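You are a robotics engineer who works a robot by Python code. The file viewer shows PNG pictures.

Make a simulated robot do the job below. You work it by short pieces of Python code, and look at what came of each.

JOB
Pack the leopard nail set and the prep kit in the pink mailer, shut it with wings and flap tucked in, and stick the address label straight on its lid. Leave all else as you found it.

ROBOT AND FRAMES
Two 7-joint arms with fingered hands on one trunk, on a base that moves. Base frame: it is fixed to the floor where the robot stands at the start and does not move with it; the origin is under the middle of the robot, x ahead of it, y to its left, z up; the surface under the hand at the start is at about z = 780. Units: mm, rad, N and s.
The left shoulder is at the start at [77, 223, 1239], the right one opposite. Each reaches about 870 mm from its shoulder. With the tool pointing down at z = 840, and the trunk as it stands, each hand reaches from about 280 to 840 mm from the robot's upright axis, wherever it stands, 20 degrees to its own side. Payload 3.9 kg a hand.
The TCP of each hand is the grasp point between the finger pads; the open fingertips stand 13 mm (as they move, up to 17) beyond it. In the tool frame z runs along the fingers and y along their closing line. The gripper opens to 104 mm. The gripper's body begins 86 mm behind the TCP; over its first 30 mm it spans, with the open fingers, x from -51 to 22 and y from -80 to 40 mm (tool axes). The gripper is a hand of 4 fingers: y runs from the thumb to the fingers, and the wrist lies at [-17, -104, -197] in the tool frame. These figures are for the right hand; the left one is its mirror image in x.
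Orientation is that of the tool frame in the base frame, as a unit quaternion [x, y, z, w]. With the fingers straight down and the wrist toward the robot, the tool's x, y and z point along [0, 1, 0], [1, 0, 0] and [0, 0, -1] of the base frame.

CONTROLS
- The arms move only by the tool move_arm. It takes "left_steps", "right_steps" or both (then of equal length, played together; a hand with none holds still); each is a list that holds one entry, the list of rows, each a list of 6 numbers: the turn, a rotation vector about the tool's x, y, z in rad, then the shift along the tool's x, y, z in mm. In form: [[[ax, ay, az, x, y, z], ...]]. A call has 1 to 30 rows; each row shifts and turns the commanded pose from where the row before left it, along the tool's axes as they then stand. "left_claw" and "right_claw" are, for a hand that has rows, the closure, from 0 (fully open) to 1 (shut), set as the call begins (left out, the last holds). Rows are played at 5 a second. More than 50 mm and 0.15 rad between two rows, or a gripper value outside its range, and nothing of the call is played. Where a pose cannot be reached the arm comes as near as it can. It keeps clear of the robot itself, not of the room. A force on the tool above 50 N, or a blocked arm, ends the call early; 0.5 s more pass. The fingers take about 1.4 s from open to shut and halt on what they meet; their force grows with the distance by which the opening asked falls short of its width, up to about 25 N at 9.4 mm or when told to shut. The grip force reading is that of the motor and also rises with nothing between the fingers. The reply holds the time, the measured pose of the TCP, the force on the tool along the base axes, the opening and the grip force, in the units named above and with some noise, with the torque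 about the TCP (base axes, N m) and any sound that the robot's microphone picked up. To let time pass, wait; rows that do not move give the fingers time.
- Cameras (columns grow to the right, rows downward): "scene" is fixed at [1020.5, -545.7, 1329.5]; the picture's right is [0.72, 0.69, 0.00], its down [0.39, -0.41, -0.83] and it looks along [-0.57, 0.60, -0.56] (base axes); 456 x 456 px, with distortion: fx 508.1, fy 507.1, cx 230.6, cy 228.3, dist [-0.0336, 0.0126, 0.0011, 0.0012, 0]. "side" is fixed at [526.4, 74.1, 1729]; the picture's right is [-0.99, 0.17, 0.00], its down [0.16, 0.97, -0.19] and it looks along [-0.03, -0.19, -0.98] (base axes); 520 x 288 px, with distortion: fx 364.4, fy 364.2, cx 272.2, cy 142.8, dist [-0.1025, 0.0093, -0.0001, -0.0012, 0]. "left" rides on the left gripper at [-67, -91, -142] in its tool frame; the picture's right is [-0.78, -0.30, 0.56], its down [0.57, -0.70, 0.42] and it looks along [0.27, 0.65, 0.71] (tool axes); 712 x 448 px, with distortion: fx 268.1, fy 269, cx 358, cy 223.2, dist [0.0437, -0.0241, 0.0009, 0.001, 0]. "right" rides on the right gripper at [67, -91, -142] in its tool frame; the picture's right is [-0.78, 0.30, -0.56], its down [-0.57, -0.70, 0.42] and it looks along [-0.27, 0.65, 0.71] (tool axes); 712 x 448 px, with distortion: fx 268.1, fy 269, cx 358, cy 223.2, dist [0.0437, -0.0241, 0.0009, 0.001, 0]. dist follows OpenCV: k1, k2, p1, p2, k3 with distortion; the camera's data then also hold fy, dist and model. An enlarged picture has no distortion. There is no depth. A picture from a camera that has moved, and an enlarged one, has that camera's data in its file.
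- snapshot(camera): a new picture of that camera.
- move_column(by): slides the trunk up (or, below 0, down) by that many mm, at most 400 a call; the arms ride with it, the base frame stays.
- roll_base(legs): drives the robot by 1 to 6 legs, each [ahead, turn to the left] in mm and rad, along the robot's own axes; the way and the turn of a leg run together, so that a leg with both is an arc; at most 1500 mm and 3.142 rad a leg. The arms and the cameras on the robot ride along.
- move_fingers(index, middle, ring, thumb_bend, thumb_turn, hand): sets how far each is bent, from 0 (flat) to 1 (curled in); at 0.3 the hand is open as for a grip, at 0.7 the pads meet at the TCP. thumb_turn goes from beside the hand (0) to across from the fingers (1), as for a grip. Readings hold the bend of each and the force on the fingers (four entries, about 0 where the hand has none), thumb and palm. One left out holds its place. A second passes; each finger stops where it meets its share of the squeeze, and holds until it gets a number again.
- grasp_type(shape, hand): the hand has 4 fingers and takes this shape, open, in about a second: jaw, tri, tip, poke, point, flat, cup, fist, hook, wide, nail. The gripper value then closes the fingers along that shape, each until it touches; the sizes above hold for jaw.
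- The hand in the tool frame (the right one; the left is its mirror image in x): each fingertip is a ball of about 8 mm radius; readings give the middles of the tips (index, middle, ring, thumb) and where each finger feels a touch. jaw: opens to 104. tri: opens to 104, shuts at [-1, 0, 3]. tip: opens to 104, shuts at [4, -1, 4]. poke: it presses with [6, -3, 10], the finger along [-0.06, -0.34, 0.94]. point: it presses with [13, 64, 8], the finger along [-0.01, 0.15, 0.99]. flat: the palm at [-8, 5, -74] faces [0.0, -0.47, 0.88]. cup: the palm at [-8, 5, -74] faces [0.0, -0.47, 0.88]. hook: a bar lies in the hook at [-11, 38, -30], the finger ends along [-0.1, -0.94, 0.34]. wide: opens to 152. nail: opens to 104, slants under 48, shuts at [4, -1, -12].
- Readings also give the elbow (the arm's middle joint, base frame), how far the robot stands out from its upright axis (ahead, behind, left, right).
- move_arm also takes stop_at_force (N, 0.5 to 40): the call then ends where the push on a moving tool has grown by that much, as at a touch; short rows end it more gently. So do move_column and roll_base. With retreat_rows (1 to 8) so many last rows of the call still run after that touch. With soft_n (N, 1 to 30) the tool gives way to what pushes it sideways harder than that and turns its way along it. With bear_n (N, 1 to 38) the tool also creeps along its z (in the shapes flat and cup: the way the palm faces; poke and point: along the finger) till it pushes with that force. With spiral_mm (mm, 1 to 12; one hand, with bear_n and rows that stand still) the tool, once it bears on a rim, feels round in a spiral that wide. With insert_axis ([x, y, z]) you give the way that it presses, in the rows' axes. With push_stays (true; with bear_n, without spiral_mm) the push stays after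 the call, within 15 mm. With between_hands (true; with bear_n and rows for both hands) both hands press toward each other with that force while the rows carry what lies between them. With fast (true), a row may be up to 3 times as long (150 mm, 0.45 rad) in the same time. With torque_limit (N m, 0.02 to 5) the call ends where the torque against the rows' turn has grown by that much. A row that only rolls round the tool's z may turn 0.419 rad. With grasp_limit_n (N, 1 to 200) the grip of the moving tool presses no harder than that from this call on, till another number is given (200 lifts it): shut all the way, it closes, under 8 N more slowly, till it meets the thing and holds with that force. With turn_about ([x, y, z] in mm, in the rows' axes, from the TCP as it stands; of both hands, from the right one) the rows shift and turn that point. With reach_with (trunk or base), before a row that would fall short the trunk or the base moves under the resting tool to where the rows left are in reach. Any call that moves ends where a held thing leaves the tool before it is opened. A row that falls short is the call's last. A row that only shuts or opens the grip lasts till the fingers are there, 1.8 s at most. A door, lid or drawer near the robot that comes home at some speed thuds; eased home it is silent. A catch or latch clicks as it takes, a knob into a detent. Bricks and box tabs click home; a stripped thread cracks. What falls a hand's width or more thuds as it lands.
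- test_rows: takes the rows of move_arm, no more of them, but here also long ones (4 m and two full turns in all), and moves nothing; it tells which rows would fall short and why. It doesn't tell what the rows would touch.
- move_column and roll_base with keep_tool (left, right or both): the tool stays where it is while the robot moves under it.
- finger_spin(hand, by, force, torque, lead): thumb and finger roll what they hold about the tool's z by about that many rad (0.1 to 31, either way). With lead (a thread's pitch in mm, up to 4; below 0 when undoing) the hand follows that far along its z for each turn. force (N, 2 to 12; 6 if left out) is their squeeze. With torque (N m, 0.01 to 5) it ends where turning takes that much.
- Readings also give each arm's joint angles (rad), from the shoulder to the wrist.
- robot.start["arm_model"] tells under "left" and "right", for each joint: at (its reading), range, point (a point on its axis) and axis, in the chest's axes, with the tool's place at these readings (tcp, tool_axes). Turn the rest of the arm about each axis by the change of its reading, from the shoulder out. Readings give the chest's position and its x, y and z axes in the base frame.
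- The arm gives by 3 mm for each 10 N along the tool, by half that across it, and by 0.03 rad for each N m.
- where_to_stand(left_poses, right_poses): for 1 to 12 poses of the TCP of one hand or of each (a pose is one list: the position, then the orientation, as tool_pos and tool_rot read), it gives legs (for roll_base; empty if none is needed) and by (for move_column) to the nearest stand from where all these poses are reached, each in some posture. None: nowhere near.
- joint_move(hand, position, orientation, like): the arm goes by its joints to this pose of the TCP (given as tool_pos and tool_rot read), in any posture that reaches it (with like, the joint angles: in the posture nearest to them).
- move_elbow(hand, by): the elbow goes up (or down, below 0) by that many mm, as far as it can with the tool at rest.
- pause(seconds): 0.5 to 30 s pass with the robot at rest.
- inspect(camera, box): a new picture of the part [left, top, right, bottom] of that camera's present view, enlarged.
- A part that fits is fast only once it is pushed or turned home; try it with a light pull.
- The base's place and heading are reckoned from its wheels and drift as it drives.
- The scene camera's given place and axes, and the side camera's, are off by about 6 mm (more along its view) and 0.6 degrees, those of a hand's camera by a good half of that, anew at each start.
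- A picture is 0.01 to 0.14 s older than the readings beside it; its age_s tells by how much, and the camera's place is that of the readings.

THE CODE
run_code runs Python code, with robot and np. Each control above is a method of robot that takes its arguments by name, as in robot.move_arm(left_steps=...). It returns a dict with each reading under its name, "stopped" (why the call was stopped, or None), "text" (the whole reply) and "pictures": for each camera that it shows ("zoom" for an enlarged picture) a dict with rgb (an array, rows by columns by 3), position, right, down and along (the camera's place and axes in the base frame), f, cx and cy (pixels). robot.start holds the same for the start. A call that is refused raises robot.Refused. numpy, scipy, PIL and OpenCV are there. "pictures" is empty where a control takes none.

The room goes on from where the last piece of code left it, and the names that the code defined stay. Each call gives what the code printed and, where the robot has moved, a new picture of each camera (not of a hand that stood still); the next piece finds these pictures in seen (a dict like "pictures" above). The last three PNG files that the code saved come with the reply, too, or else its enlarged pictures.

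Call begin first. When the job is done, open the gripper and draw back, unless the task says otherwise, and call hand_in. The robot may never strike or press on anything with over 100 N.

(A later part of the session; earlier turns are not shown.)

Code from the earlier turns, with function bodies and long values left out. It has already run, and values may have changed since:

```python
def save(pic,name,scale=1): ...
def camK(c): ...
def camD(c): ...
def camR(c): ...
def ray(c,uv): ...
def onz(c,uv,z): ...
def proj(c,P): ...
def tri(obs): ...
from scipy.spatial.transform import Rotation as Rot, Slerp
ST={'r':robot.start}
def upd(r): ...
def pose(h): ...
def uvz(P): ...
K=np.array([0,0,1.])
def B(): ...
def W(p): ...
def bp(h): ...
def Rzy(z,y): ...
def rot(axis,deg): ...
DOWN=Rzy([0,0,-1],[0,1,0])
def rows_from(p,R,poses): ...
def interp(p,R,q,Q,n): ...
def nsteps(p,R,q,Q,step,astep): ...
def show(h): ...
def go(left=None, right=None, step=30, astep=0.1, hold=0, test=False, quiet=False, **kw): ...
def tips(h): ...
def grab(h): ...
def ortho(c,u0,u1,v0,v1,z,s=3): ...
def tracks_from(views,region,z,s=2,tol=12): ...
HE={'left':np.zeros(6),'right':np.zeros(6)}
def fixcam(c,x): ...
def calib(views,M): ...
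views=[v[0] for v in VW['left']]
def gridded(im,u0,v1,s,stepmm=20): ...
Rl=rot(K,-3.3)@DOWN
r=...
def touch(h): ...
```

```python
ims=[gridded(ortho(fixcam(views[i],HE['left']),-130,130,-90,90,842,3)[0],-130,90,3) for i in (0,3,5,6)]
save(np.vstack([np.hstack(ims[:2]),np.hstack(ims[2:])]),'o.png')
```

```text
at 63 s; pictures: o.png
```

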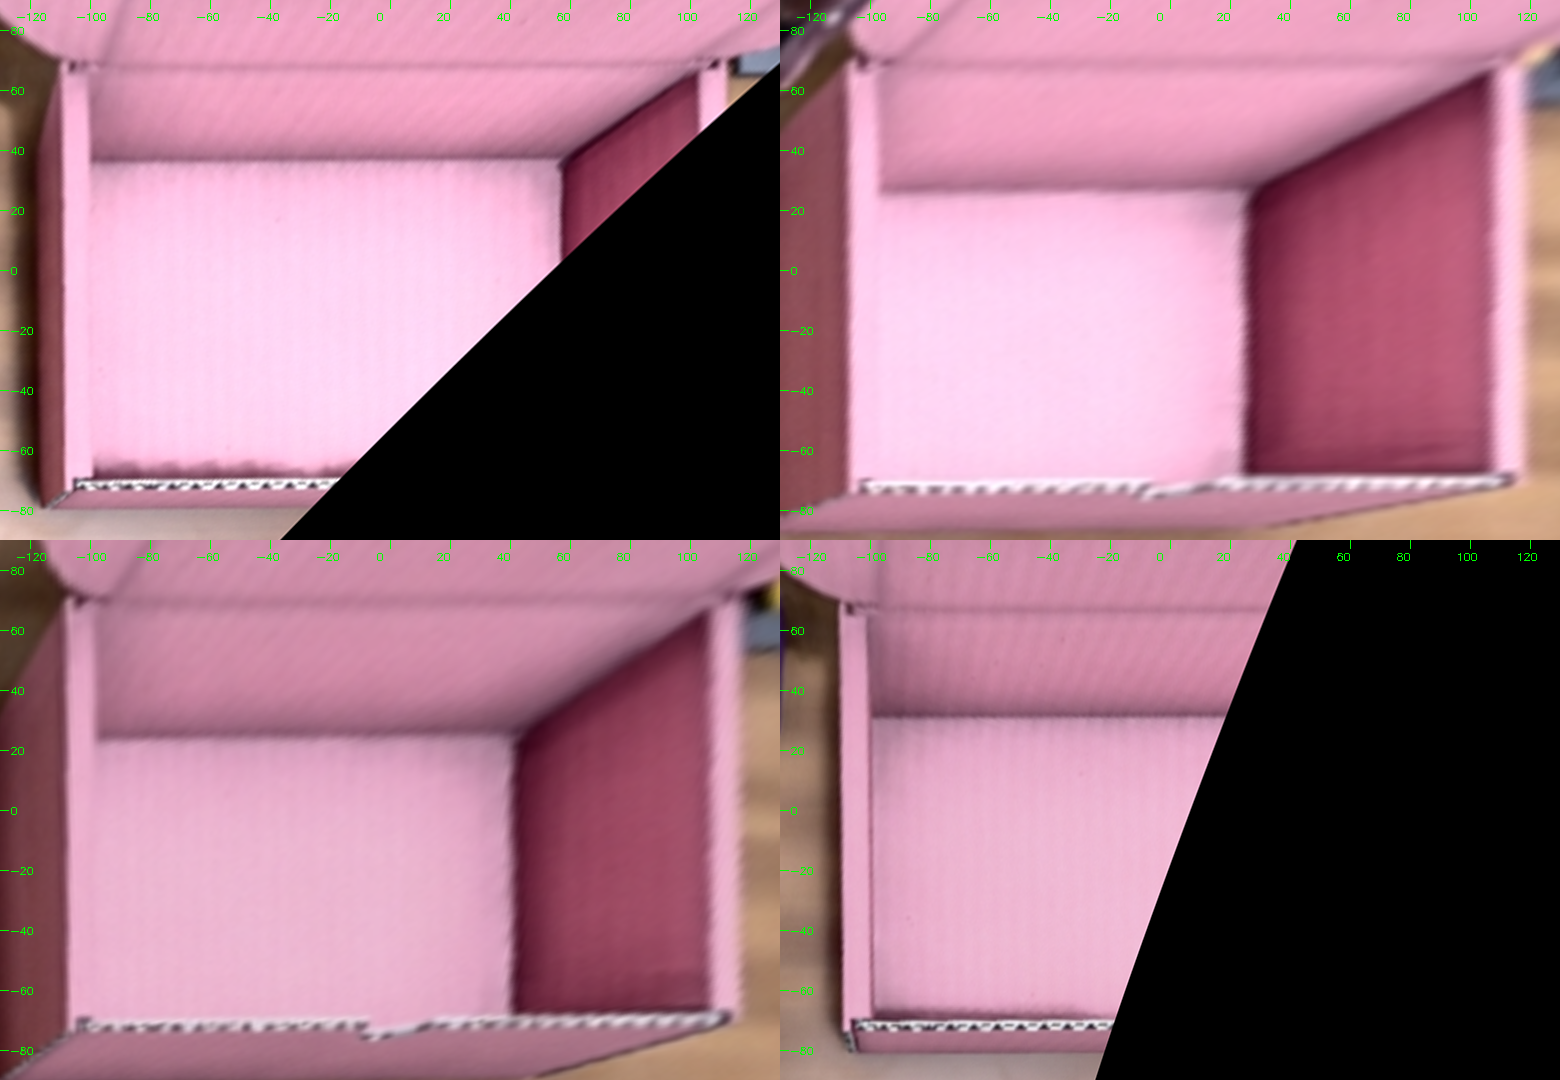

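```python
Rp=rot(K,-88)@DOWN
go(left=[([-222,-15,900],Rl),([-215,-20,900],Rp),([32,-12,895],Rp)],step=20,astep=0.08,hold=1)
go(left=([32,-6,870],Rp),step=10,hold=1,stop_at_force=4)
save(robot.inspect(camera='side',box=[110,20,310,170])['pictures']['zoom'],'z.png',1.5)
```

```text
left pos [ 30.3 -10.9 896. ] z [ 0.  0. -1.] y [1.   0.04 0.  ] F [-0.6  0.1 -0.8] w 50.4 g 8.0 ff [3.4, 3.4, 0.7, 0.0, 7.6, 0.0] q [ 0.61  0.41 -0.73  1.63  1.09 -1.24 -0.64]
left pos [ 32.8  -5.3 868.4] z [ 0.  0. -1.] y [1.   0.03 0.  ] F [ 0.5  0.1 -0.5] w 50.5 g 8.5 ff [3.7, 3.3, 0.7, 0.0, 7.7, 0.1] q [ 0.61  0.38 -0.75  1.55  1.09 -1.19 -0.7 ]
at 73 s; pictures: scene, left, side, z.png
```

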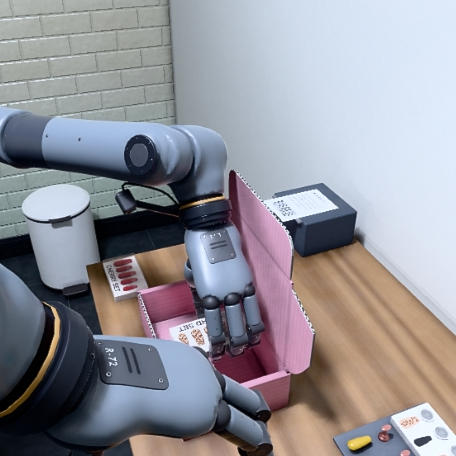

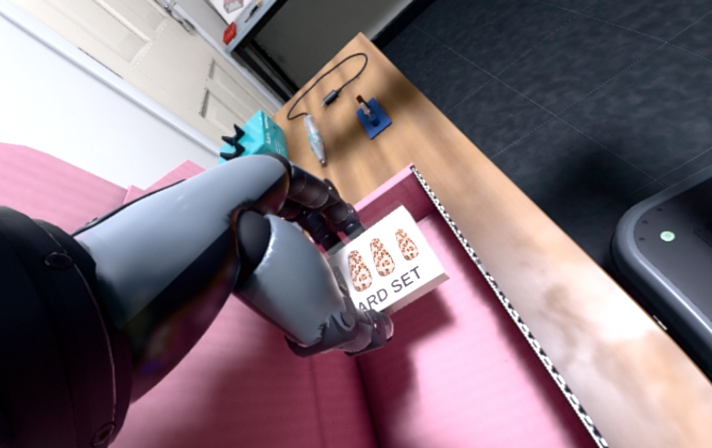

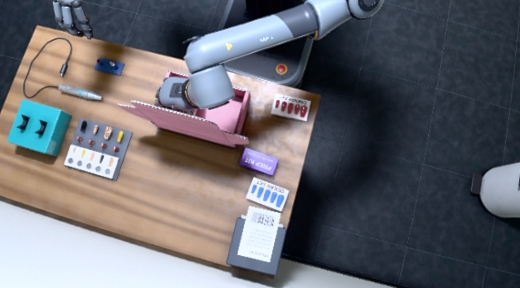

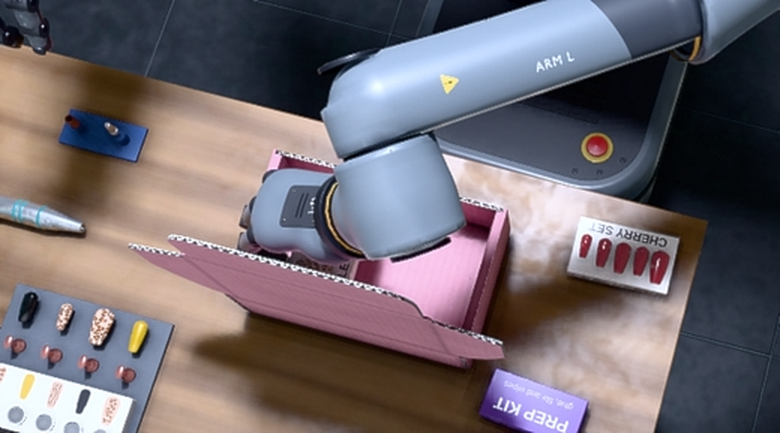

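```python
Rp=rot(K,-87)@DOWN
go(left=([32,-5,815],Rp),step=6,stop_at_force=4);touch('left')
if not ST['r']['stopped']:
    go(left=([32,-5,792],Rp),step=2,stop_at_force=3);touch('left')
```

```text
left pos [ 32.5  -6.9 816.4] z [ 0.  0. -1.] y [1.   0.05 0.  ] F [-0.5 -0.9 -1. ] w 50.5 g 8.1 ff [4.1, 3.1, 0.6, 0.1, 7.9, 0.1] q [ 0.58  0.34 -0.79  1.42  1.07 -1.1  -0.77]
['left_touch: [[-10.7, 26.2, 5.4], [10.6, 25.8, 3.9], [31.7, 25.7, 0.1], [0.3, -30.0, 3.6]]']
STOPPED: stopped in row 13 (left hand): the force on the tool changed by as much as was asked; the commanded pose now lies on the row's line, as far along as the tool got
left pos [ 30.9  -5.7 797.1] z [ 0.  0. -1.] y [1.   0.05 0.  ] F [-0.4 -0.8  0.8] w 50.0 g 8.3 ff [3.8, 3.6, 0.7, 0.0, 7.4, 0.0] q [ 0.58  0.31 -0.8   1.35  1.08 -1.06 -0.82]
['left_touch: [[-10.2, 26.9, 4.9], [12.0, 26.0, 3.8], [32.0, 25.1, -0.1], [1.4, -30.8, 2.8]]']
at 79 s; pictures: scene, left, side
```

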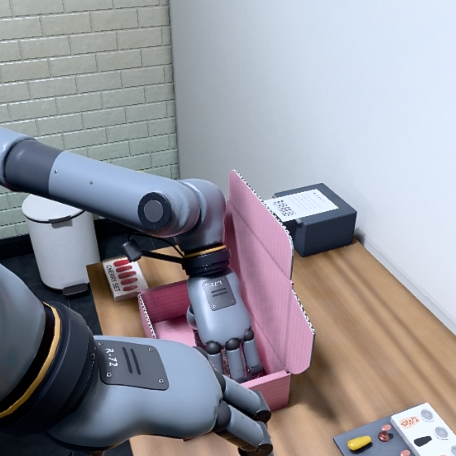

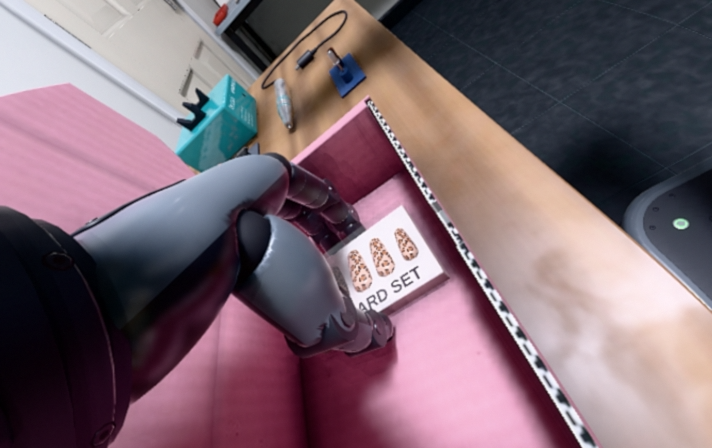

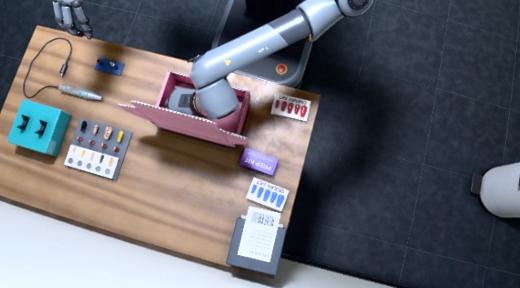

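```python
upd(robot.move_arm(left_steps=[[[0]*6]*4],left_claw=0.41));show('left');touch('left')
p,_=bp('left')
go(left=([p[0],p[1],830],None),step=6,stop_at_force=4)
go(left=[([p[0],-12,900],Rp),([-215,-20,900],Rp),([-215,0,880],rot(K,-3)@DOWN)],step=25,astep=0.1,hold=2)
c=grab('left');c=fixcam(c,HE['left'])
save(np.hstack([gridded(ortho(c,-300,-100,20,200,800,3)[0],-300,200,3),gridded(ortho(c,-300,-100,20,200,780,3)[0],-300,200,3)]),'o.png')
```

```text
left pos [ 30.6  -5.6 796.9] z [-0.  0. -1.] y [ 1.    0.05 -0.  ] F [ 0.4 -0.6  0.7] w 63.0 g 0.0 ff [0.3, 0.4, 0.0, 0.0, 0.1, 0.0] q [ 0.58  0.31 -0.8   1.35  1.08 -1.06 -0.82]
['left_mean force: [-0.25, -0.13, 1.05]', 'left_touch: [-, [11.0, 37.2, 12.4], -, -]']
left pos [ 31.8  -6.9 829.6] z [-0.  0. -1.] y [ 1.    0.05 -0.  ] F [-0.1  0.9 -0.2] w 62.7 g 0.1 ff [0.0, 0.0, 0.0, 0.0, 0.0, 0.0] q [ 0.58  0.35 -0.78  1.45  1.07 -1.12 -0.74]
left pos [-214.9    0.4  879.3] z [ 0.   -0.01 -1.  ] y [ 0.05  1.   -0.01] F [-0.3  0.3 -0.7] w 62.7 g 0.1 ff [0.0, 0.1, 0.0, 0.1, 0.1, 0.1] q [ 0.03  0.49 -0.4   1.96  0.15 -1.2   0.55]
at 89 s; pictures: scene, left, side, o.png
```

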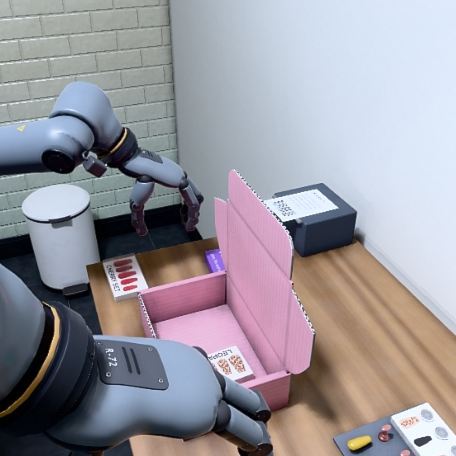

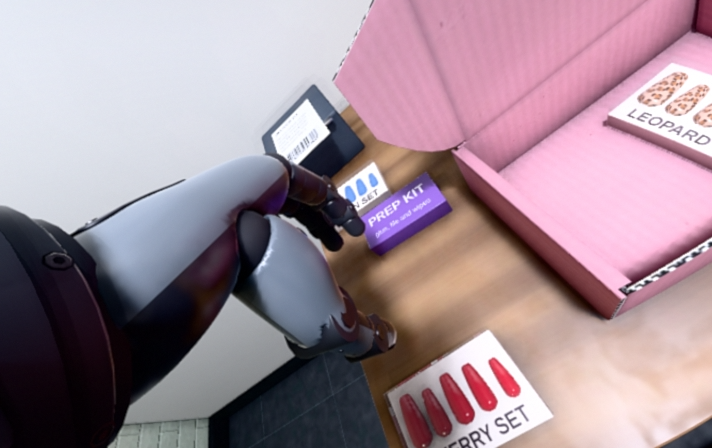

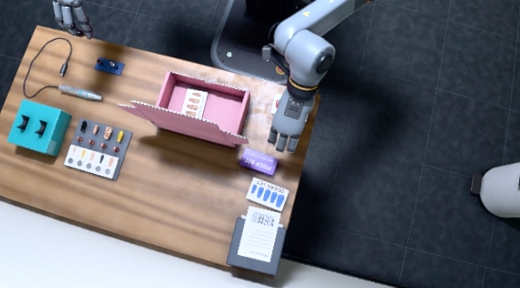

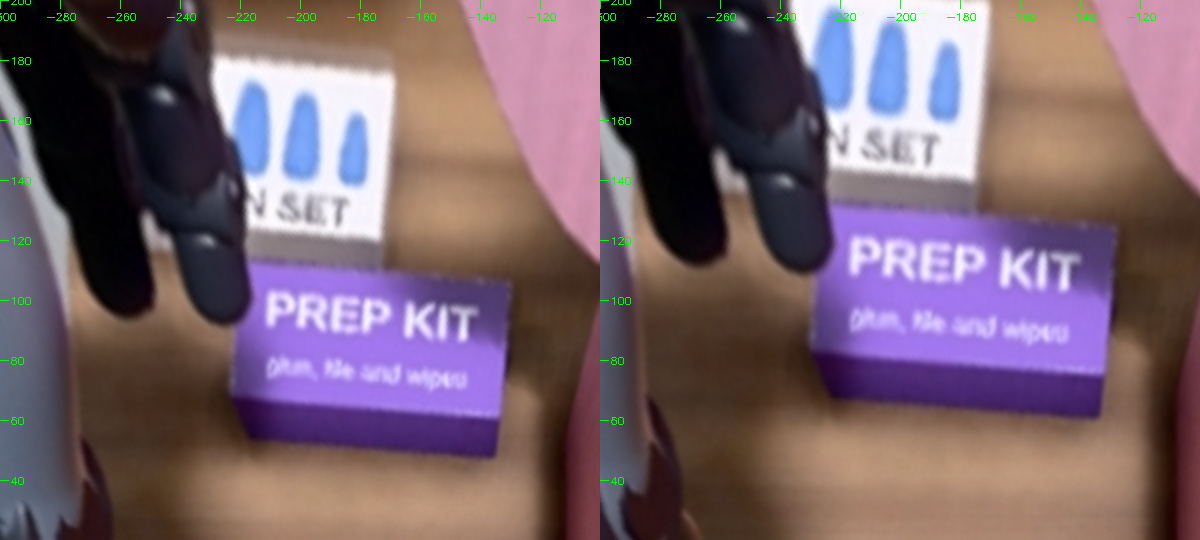

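```python
Rk=rot(K,-4.4)@DOWN
go(left=([-205,85,850],Rk),left_claw=0.45,step=15,hold=1,stop_at_force=4)
go(left=([-189,85.5,818],Rk),step=8,hold=1,stop_at_force=4)
print(tips('left'))
z=robot.inspect(camera='left',box=[280,130,560,380])['pictures']['zoom']
save(z,'z.png')
save(robot.inspect(camera='side',box=[200,90,330,220])['pictures']['zoom'],'z2.png',1.5)
```

```text
left pos [-205.3   83.1  849.3] z [-0. -0. -1.] y [ 0.08  1.   -0.  ] F [ 0.3 -0.7 -0.2] w 57.0 g 0.0 ff [0.0, 0.0, 0.0, 0.0, 0.0, 0.0] q [ 0.28  0.43 -0.43  1.59  0.21 -1.08  0.5 ]
left pos [-189.9   87.4  818.7] z [-0. -0. -1.] y [ 0.07  1.   -0.  ] F [0.2 0.2 0. ] w 57.0 g 0.0 ff [0.0, 0.1, 0.0, 0.0, 0.0, 0.0] q [ 0.29  0.38 -0.47  1.48  0.16 -0.99  0.52]
[[-177.173  122.98   814.163]
 [-198.166  123.854  814.704]
 [-219.722  126.476  818.745]
 [-192.293   49.707  816.218]]
at 95 s; pictures: scene, left, side, z.png, z2.png
```

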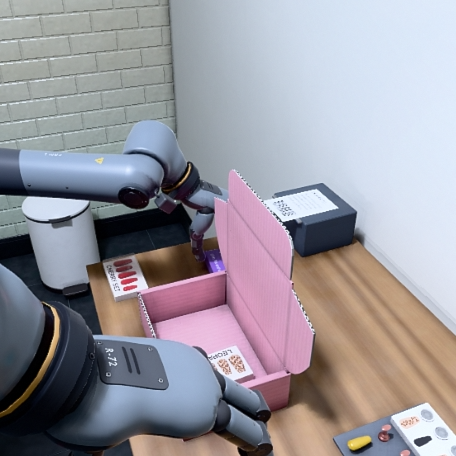

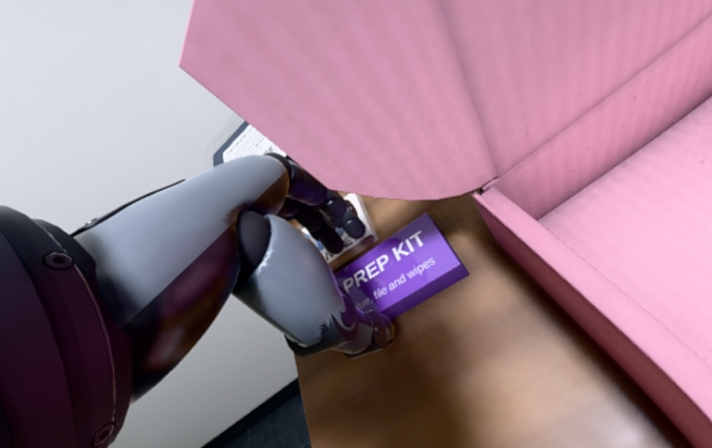

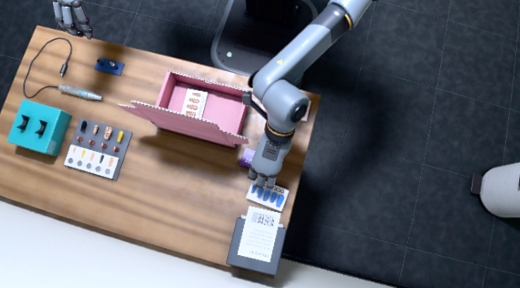

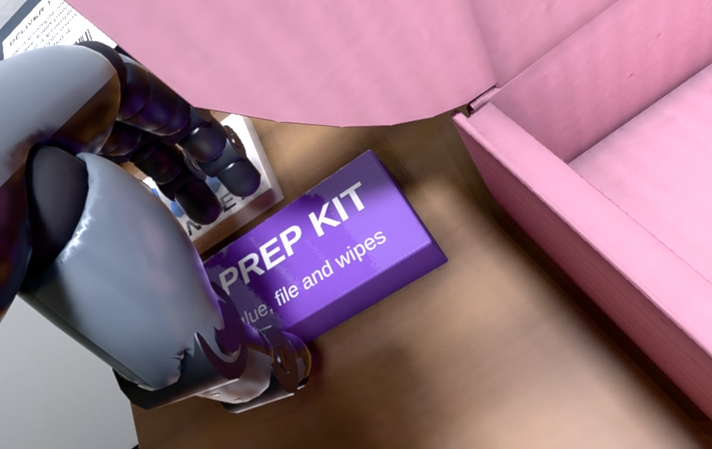

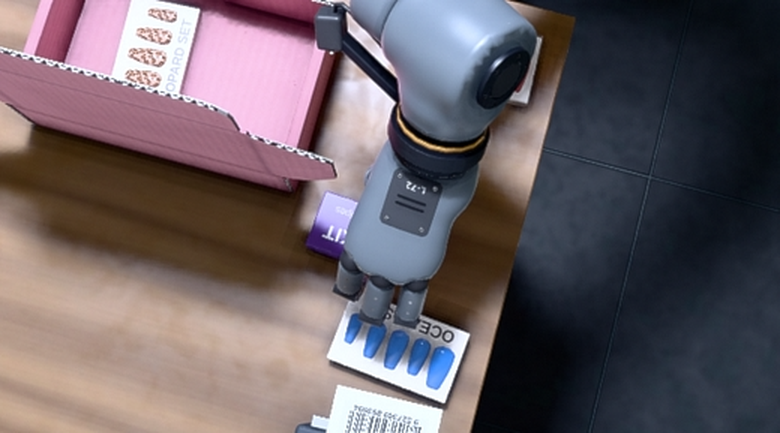

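```python
go(left=([-184,84.5,803],Rk),step=3,stop_at_force=3);touch('left')
if not ST['r']['stopped']:
    go(left=([-184.4,79.5,803],Rk),step=2,stop_at_force=3);touch('left')
if not ST['r']['stopped']:
    go(left=([-184.4,79.5,795.5],Rk),step=2,stop_at_force=3);touch('left')
print(tips('left'))
```

```text
left pos [-182.6   83.   801. ] z [-0. -0. -1.] y [ 0.07  1.   -0.  ] F [ 0.5 -0.1  0.2] w 56.9 g 0.0 ff [0.1, 0.2, 0.0, 0.0, 0.1, 0.0] q [ 0.28  0.36 -0.48  1.45  0.13 -0.96  0.54]
[]
left pos [-183.8   82.4  804.4] z [ 0.  0. -1.] y [0.07 1.   0.  ] F [-0.   0.8 -1.2] w 57.3 g 0.0 ff [0.1, 0.0, 0.0, 0.0, 0.0, 0.1] q [ 0.27  0.36 -0.48  1.46  0.13 -0.96  0.54]
[]
left pos [-185.5   76.8  795.4] z [-0. -0. -1.] y [ 0.07  1.   -0.  ] F [-0.1  0.3 -0.1] w 57.3 g 0.1 ff [0.1, 0.0, 0.0, 0.0, 0.0, 0.1] q [ 0.26  0.36 -0.48  1.46  0.12 -0.94  0.54]
[]
[[-172.824  112.327  790.863]
 [-193.357  113.968  791.903]
 [-215.373  115.822  795.445]
 [-187.944   39.054  792.918]]
at 99 s; pictures: scene, left, side
```

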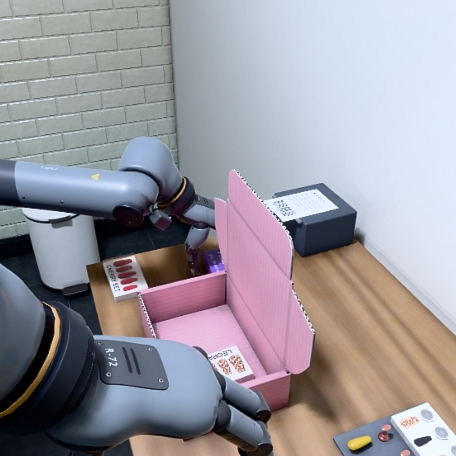

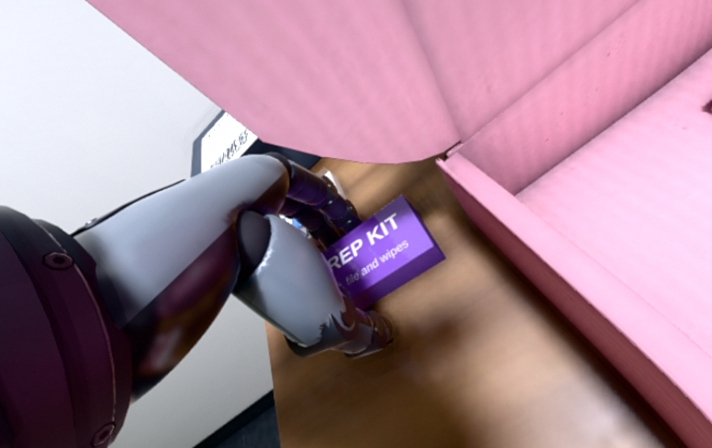

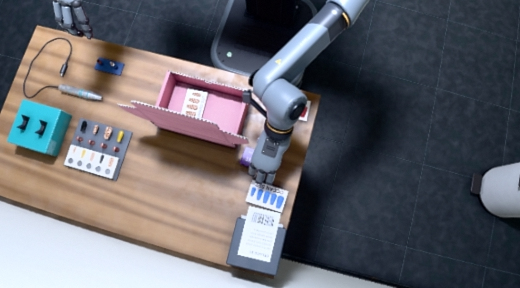

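```python
CMD={h:bp(h) for h in ('left','right')}
def sync(h,a=1.0):
    p,R=bp(h);q,Q=CMD[h]
    CMD[h]=(q+a*(p-q),Q@Rot.from_rotvec(a*Rot.from_matrix(Q.T@R).as_rotvec()).as_matrix())
def go(left=None,right=None,step=30,astep=0.1,hold=0,test=False,quiet=False,blend=0.3,**kw):
    T={h:(t if isinstance(t,list) else [t]) for h,t in (('left',left),('right',right)) if t is not None}
    cur={h:CMD[h] for h in T}; P={h:[] for h in T}; c=dict(cur)
    for i in range(len(next(iter(T.values())))):
        tg={h:(np.array(T[h][i][0],float) if T[h][i][0] is not None else c[h][0], T[h][i][1] if T[h][i][1] is not None else c[h][1]) for h in T}
        n=max(nsteps(*c[h],*tg[h],step,astep) for h in T)
        for h in T: P[h]+=interp(*c[h],*tg[h],n); c[h]=tg[h]
    for h in T: P[h]+=[P[h][-1]]*hold
    rows={h:rows_from(*cur[h],P[h]) for h in T}
    N=len(next(iter(rows.values())))
    if test:
        r=robot.test_rows(**{h+'_steps':[rows[h][:30]] for h in T}); print(r['text']); return r
    for s in range(0,N,30):
        r=upd(robot.move_arm(**{h+'_steps':[rows[h][s:s+30]] for h in T},**kw))
        for h in T:
            CMD[h]=P[h][min(N,s+30)-1]
            err=np.linalg.norm(bp(h)[0]-CMD[h][0])
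            if r.get('stopped') or 'bear_n' in kw or 'soft_n' in kw: sync(h)
            elif np.linalg.norm(r[h+'_force'])<2.5:
                if err>5: print('off by',round(err,1),[l for l in r['text'].split('\n') if 'short' in l or 'reach' in l]); sync(h)
                else: sync(h,blend)
        if r.get('stopped'): break
    if not quiet:
        for h in T: show(h)
    return r
def rel(h,d): return CMD[h][0]+np.array(d,float)
go(left=(rel('left',[0,2,0]),None),hold=7,left_claw=0.85,grasp_limit_n=8);touch('left')
go(left=[(rel('left',[0,0,14]),None),([-205,10,830],None)],step=10,hold=1);touch('left')
c=fixcam(grab('left'),HE['left']);p,_=bp('left')
save(gridded(ortho(c,-280,-100,-60,80,p[2]+4.5,3)[0],-280,80,3),'o.png')
```

```text
left pos [-185.    79.4  795.8] z [ 0.  0. -1.] y [0.07 1.   0.  ] F [1.6 0.7 0.7] w 40.0 g 8.1 ff [5.0, 2.2, 0.7, 0.0, 7.8, 0.0] q [ 0.26  0.36 -0.48  1.45  0.12 -0.94  0.54]
['left_mean force: [-0.11, 0.06, 0.34]', 'left_touch: [[-8.4, 20.8, 3.8], [11.4, 21.2, 4.3], [31.9, 19.6, -0.2], [-0.3, -23.7, 2.5]]']
left pos [-206.5    9.7  830.8] z [-0. -0. -1.] y [ 0.07  1.   -0.  ] F [-0.   0.1 -0.3] w 40.0 g 8.3 ff [4.9, 1.9, 0.8, 0.0, 7.9, 0.0] q [ 0.04  0.45 -0.44  1.81  0.11 -1.07  0.53]
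['left_touch: [[-9.4, 21.1, 4.7], [11.1, 21.4, 5.4], [33.3, 21.7, -0.4], [0.8, -24.6, 3.1]]']
at 104 s; pictures: scene, left, side, o.png
```

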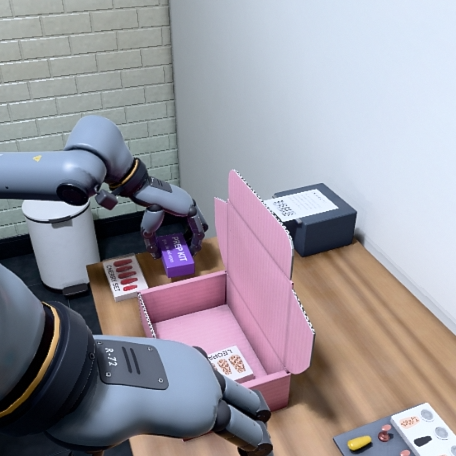

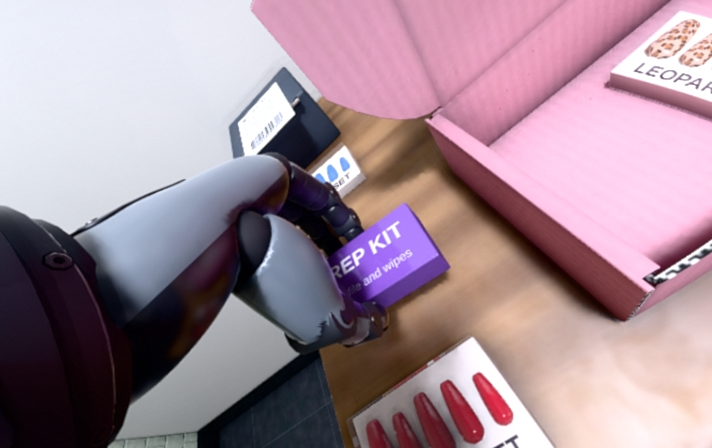

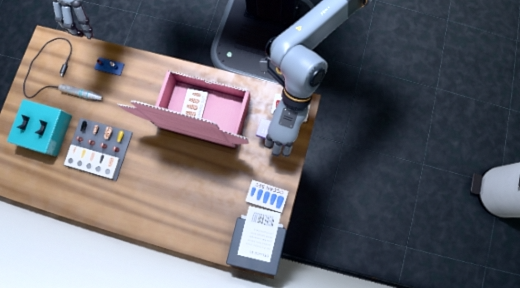

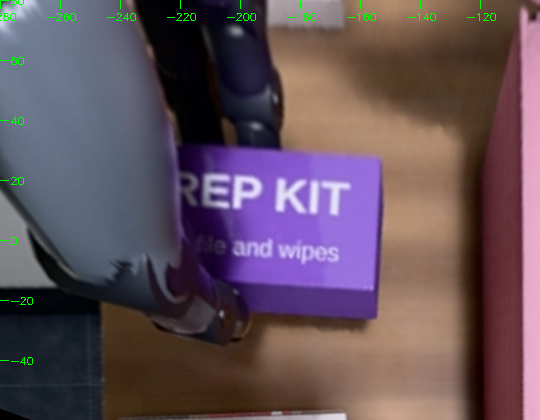

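```python
Rp=rot(K,-86)@DOWN
go(left=[([-215,-15,900],None),([-215,-20,900],Rp),([-41,-8,895],Rp)],step=20,astep=0.08,hold=1)
go(left=([-41,0,825],Rp),step=6,hold=1,stop_at_force=3);touch('left')
save(robot.inspect(camera='scene',box=[110,200,310,400])['pictures']['zoom'],'z.png',1.5)
```

```text
left pos [-39.8  -8.3 894.1] z [ 0.  0. -1.] y [1.   0.07 0.  ] F [-0.  -0.2 -0.4] w 40.0 g 7.7 ff [5.0, 2.0, 0.8, 0.1, 7.8, 0.0] q [ 0.52  0.55 -0.65  1.72  1.18 -1.26 -0.7 ]
left pos [-42.1   0.9 825.8] z [ 0.  0. -1.] y [1.   0.07 0.  ] F [ 0.2  1.6 -0.6] w 40.0 g 8.1 ff [4.9, 2.1, 0.7, 0.2, 7.8, 0.0] q [ 0.52  0.48 -0.7   1.52  1.16 -1.14 -0.84]
['left_touch: [[-8.8, 21.2, 4.1], [11.5, 20.3, 3.4], [31.5, 21.3, -0.1], [-0.3, -24.0, 2.8]]']
at 114 s; pictures: scene, left, side, z.png
```

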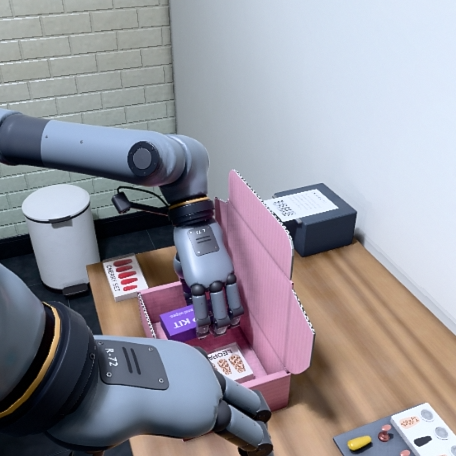

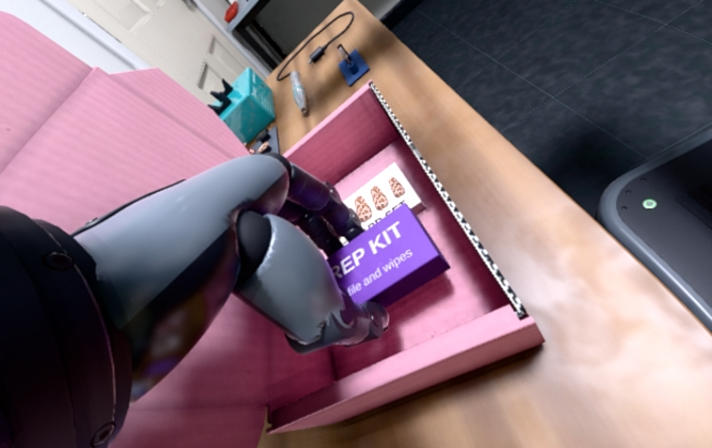

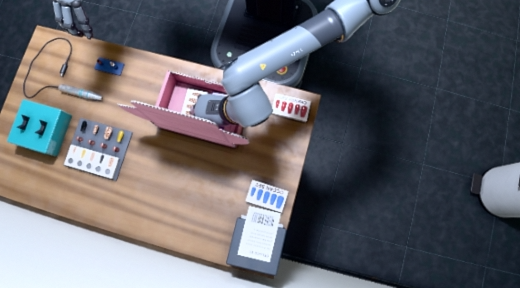

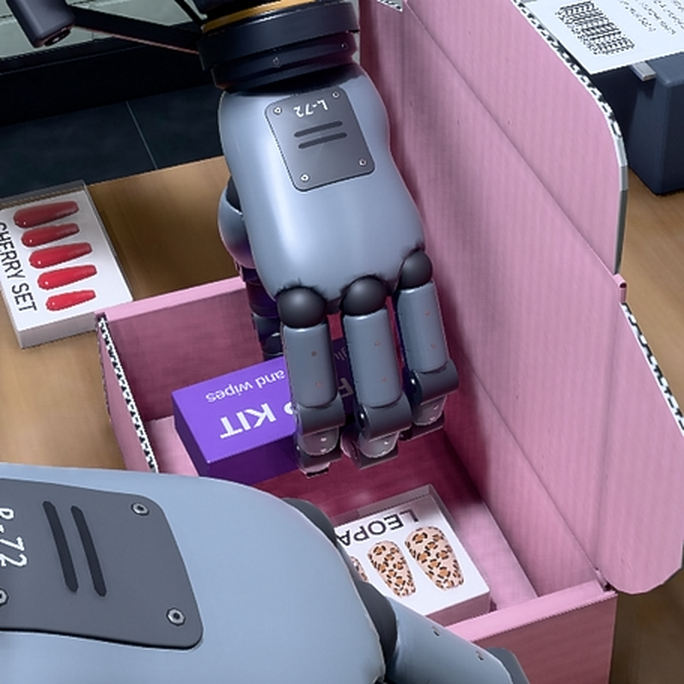

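```python
go(left=([-41,1,795],Rp),step=2.5,stop_at_force=3);touch('left')
```

```text
STOPPED: stopped in row 11 (left hand): the force on the tool changed by as much as was asked; the commanded pose now lies on the row's line, as far along as the tool got
left pos [-41.4  -0.6 804.8] z [ 0. -0. -1.] y [1.   0.07 0.  ] F [-0.4  0.7  0.8] w 40.2 g 7.9 ff [4.8, 2.9, 0.8, 0.0, 7.8, 0.0] q [ 0.51  0.46 -0.71  1.45  1.17 -1.11 -0.89]
['left_touch: [[-8.8, 20.9, 3.8], [10.9, 21.0, 3.9], [31.7, 21.0, 0.1], [0.2, -24.8, 2.6]]']
at 117 s; pictures: scene, left, side
```

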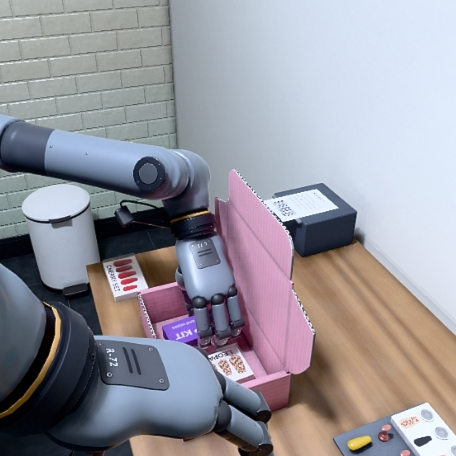

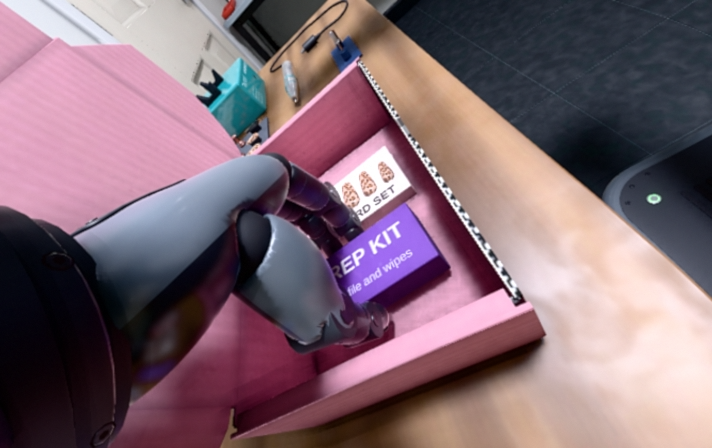

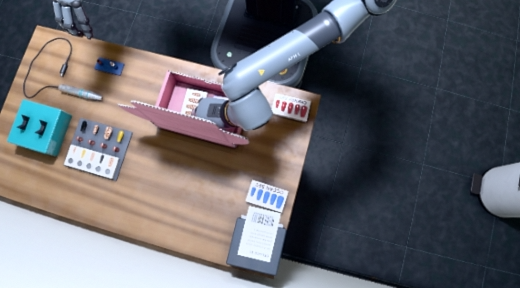

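```python
go(left=([-45,0.5,805],Rp),step=2,stop_at_force=3);touch('left')
go(left=([-45,0.5,795],Rp),step=1.5,stop_at_force=3);touch('left')
```

```text
left pos [-44.7   2.7 804.5] z [ 0.  0. -1.] y [1.   0.07 0.  ] F [ 0.5 -0.3 -0.7] w 40.2 g 8.6 ff [4.6, 2.2, 0.8, 0.1, 7.7, 0.0] q [ 0.52  0.46 -0.71  1.45  1.17 -1.11 -0.9 ]
['left_touch: [[-8.3, 20.8, 4.3], [11.0, 21.3, 4.1], [32.1, 20.1, 0.5], [-0.2, -24.4, 3.2]]']
STOPPED: stopped in row 7 (left hand): the force on the tool changed by as much as was asked; the commanded pose now lies on the row's line, as far along as the tool got
left pos [-44.9   1.6 798. ] z [ 0.  0. -1.] y [1.   0.07 0.  ] F [-1.   0.8  1.1] w 40.3 g 8.1 ff [4.9, 2.0, 0.8, 0.1, 7.9, 0.0] q [ 0.51  0.45 -0.71  1.43  1.18 -1.1  -0.91]
['left_touch: [[-8.9, 21.1, 3.8], [10.8, 21.2, 4.7], [31.8, 20.3, -0.1], [-0.1, -23.8, 2.9]]']
at 120 s; pictures: scene, left, side
```

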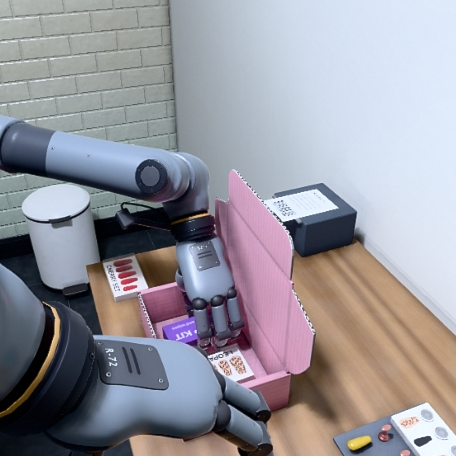

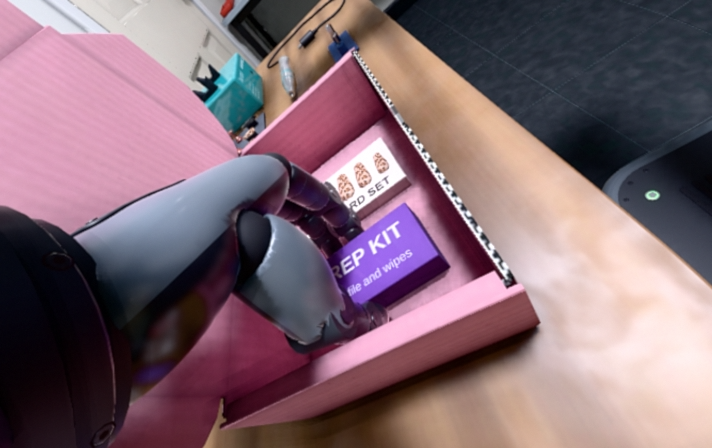

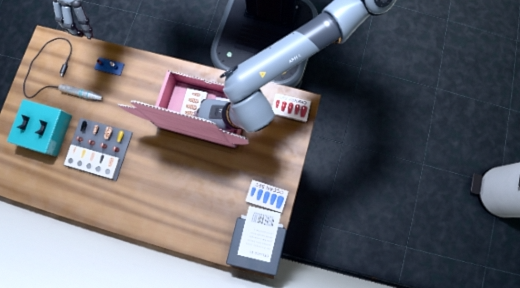

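```python
go(left=(rel('left',[0,0,0.5]),None),hold=4,left_claw=0.52);touch('left')
go(left=(rel('left',[0,0,35]),None),step=5,stop_at_force=4)
go(left=[([-45,-12,900],Rp),([-170,-70,960],rot(K,-15)@DOWN)],right=[([260,-120,1000],DOWN),([190,-70,980],rot(K,15)@DOWN)],step=25,astep=0.1,hold=2)
c=fixcam(grab('left'),HE['left']);c2=grab('right')
save(np.hstack([gridded(ortho(c,-130,130,-90,90,800,3)[0],-130,90,3),gridded(ortho(c2,-130,130,-90,90,800,3)[0],-130,90,3)]),'o.png')
```

```text
left pos [-44.8   1.8 797.6] z [ 0.  0. -1.] y [1.   0.07 0.  ] F [ 0.   0.  -0.1] w 49.6 g 0.0 ff [0.0, 0.2, 0.1, 0.0, 0.4, 0.0] q [ 0.52  0.45 -0.72  1.43  1.17 -1.1  -0.91]
['left_mean force: [0.48, -0.04, 0.02]', 'left_touch: [-, -, -, [-1.7, -55.5, -47.2]]']
left pos [-45.9   0.8 833.1] z [ 0.  0. -1.] y [1.   0.07 0.  ] F [-0.9  0.8  0.2] w 49.7 g 0.1 ff [0.0, 0.0, 0.1, 0.0, 0.0, 0.0] q [ 0.52  0.5  -0.69  1.54  1.17 -1.16 -0.84]
left pos [-168.5  -68.   959. ] z [-0.  0. -1.] y [0.26 0.97 0.  ] F [0.1 0.3 0.2] w 49.9 g 0.1 ff [0.0, 0.1, 0.0, 0.0, 0.0, 0.1] q [-0.03  0.62 -0.44  2.34  0.27 -1.39  0.5 ]
right pos [191.5 -70.2 978.2] z [ 0. -0. -1.] y [-0.26  0.97 -0.  ] F [ 0.1  0.5 -0.9] w 103.8 g 0.1 ff [0.0, 0.0, 0.0, 0.0, 0.1, 0.0] q [-0.02  0.42 -0.29  2.33  0.3  -1.51  0.25]
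at 128 s; pictures: scene, right, left, side, o.png
```

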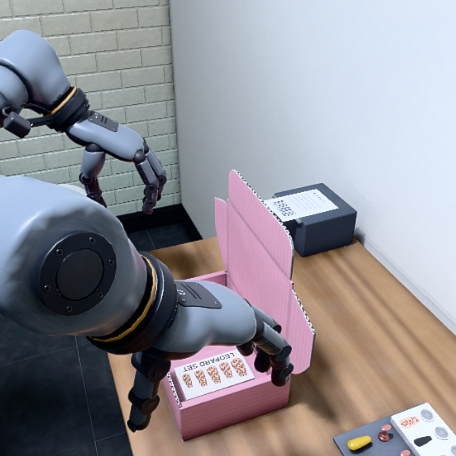

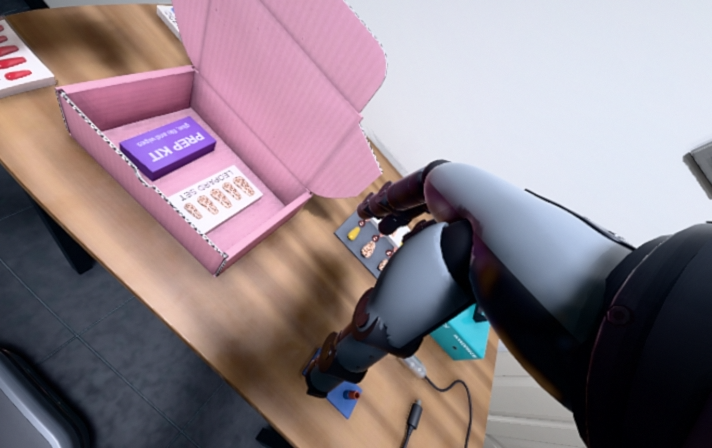

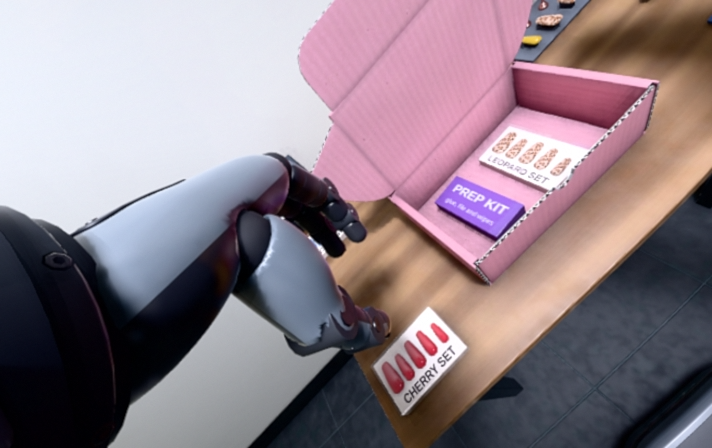

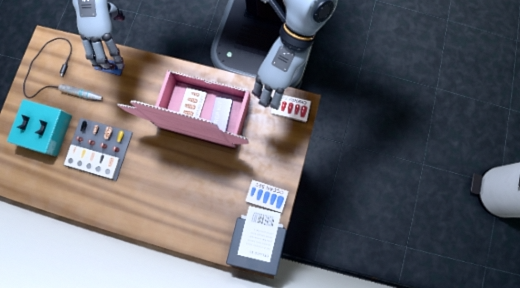

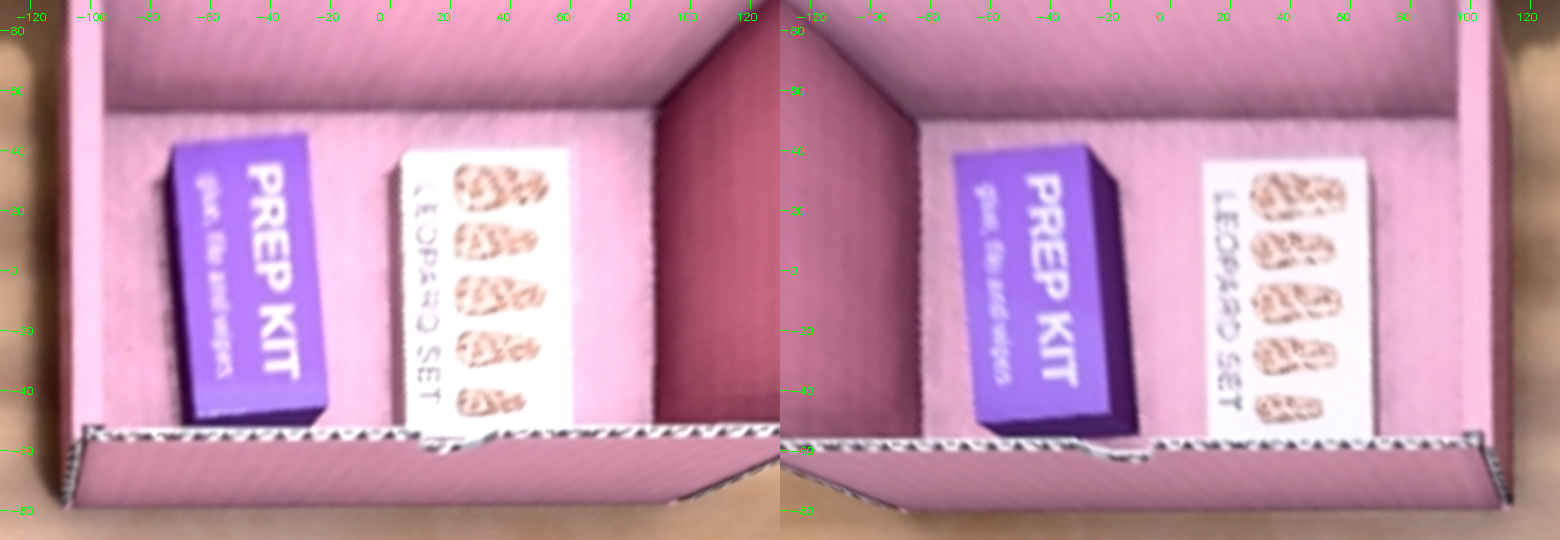

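```python
go(left=([-230,-90,980],DOWN),right=([215,-20,960],DOWN),hold=1)
ims=[]
for s in ['poke','point','flat','hook','tip','cup']:
    r=upd(robot.grasp_type(shape=s,hand='left'))
    print(s,r['left_fingertips'],r['left_bend'])
    ims.append(robot.inspect(camera='scene',box=[10,50,190,230])['pictures']['zoom']['rgb'])
upd(robot.grasp_type(shape='jaw',hand='left'))
save(np.vstack([np.hstack(ims[:3]),np.hstack(ims[3:])]),'z.png')
```

```text
left pos [-230.3  -91.7  978.4] z [-0.  0. -1.] y [0. 1. 0.] F [-0.1  0.3  0. ] w 49.9 g 0.0 ff [0.0, 0.0, 0.0, 0.0, 0.0, 0.0] q [-0.17  0.62 -0.3   2.45  0.18 -1.48  0.63]
right pos [215.3 -21.5 961.7] z [ 0.  0. -1.] y [0. 1. 0.] F [ 0.5  1.  -0.6] w 103.8 g 0.1 ff [0.1, 0.0, 0.1, 0.0, 0.0, 0.0] q [ 0.07  0.36 -0.29  2.14  0.13 -1.47  0.43]
poke [[-6.4, 5.2, 5.0], [11.0, -2.7, -41.3], [29.1, -7.5, -50.3], [-10.7, 0.7, -36.1]] [0.7, 0.9, 0.93, 1.0, 0.94]
point [[-11.9, 63.5, -0.9], [11.4, -8.4, -50.4], [29.1, -10.2, -56.4], [-19.7, 32.5, -25.8]] [0.29, 0.96, 0.97, 0.95, 0.83]
flat [[-16.0, 95.4, -24.2], [11.1, 97.8, -10.7], [38.0, 91.2, -17.1], [-42.8, 54.1, -45.1]] [0.01, 0.07, 0.06, 0.36, 0.05]
hook [[-11.2, 35.1, -14.4], [11.1, 40.0, -9.2], [33.5, 37.2, -13.5], [-48.4, 50.3, -42.3]] [0.58, 0.5, 0.52, 0.7, 0.12]
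tip [[-12.5, 57.6, 3.2], [11.6, -2.4, -43.5], [30.1, -6.4, -48.6], [-5.7, -54.1, 2.9]] [0.32, 0.91, 0.92, 0.34, 0.94]
cup [[-16.9, 97.6, -25.8], [10.2, 104.1, -16.9], [38.3, 93.8, -18.9], [-57.6, 33.6, -30.6]] [0.0, 0.02, 0.04, 0.72, 0.29]
at 138 s; pictures: scene, right, left, side, z.png
```

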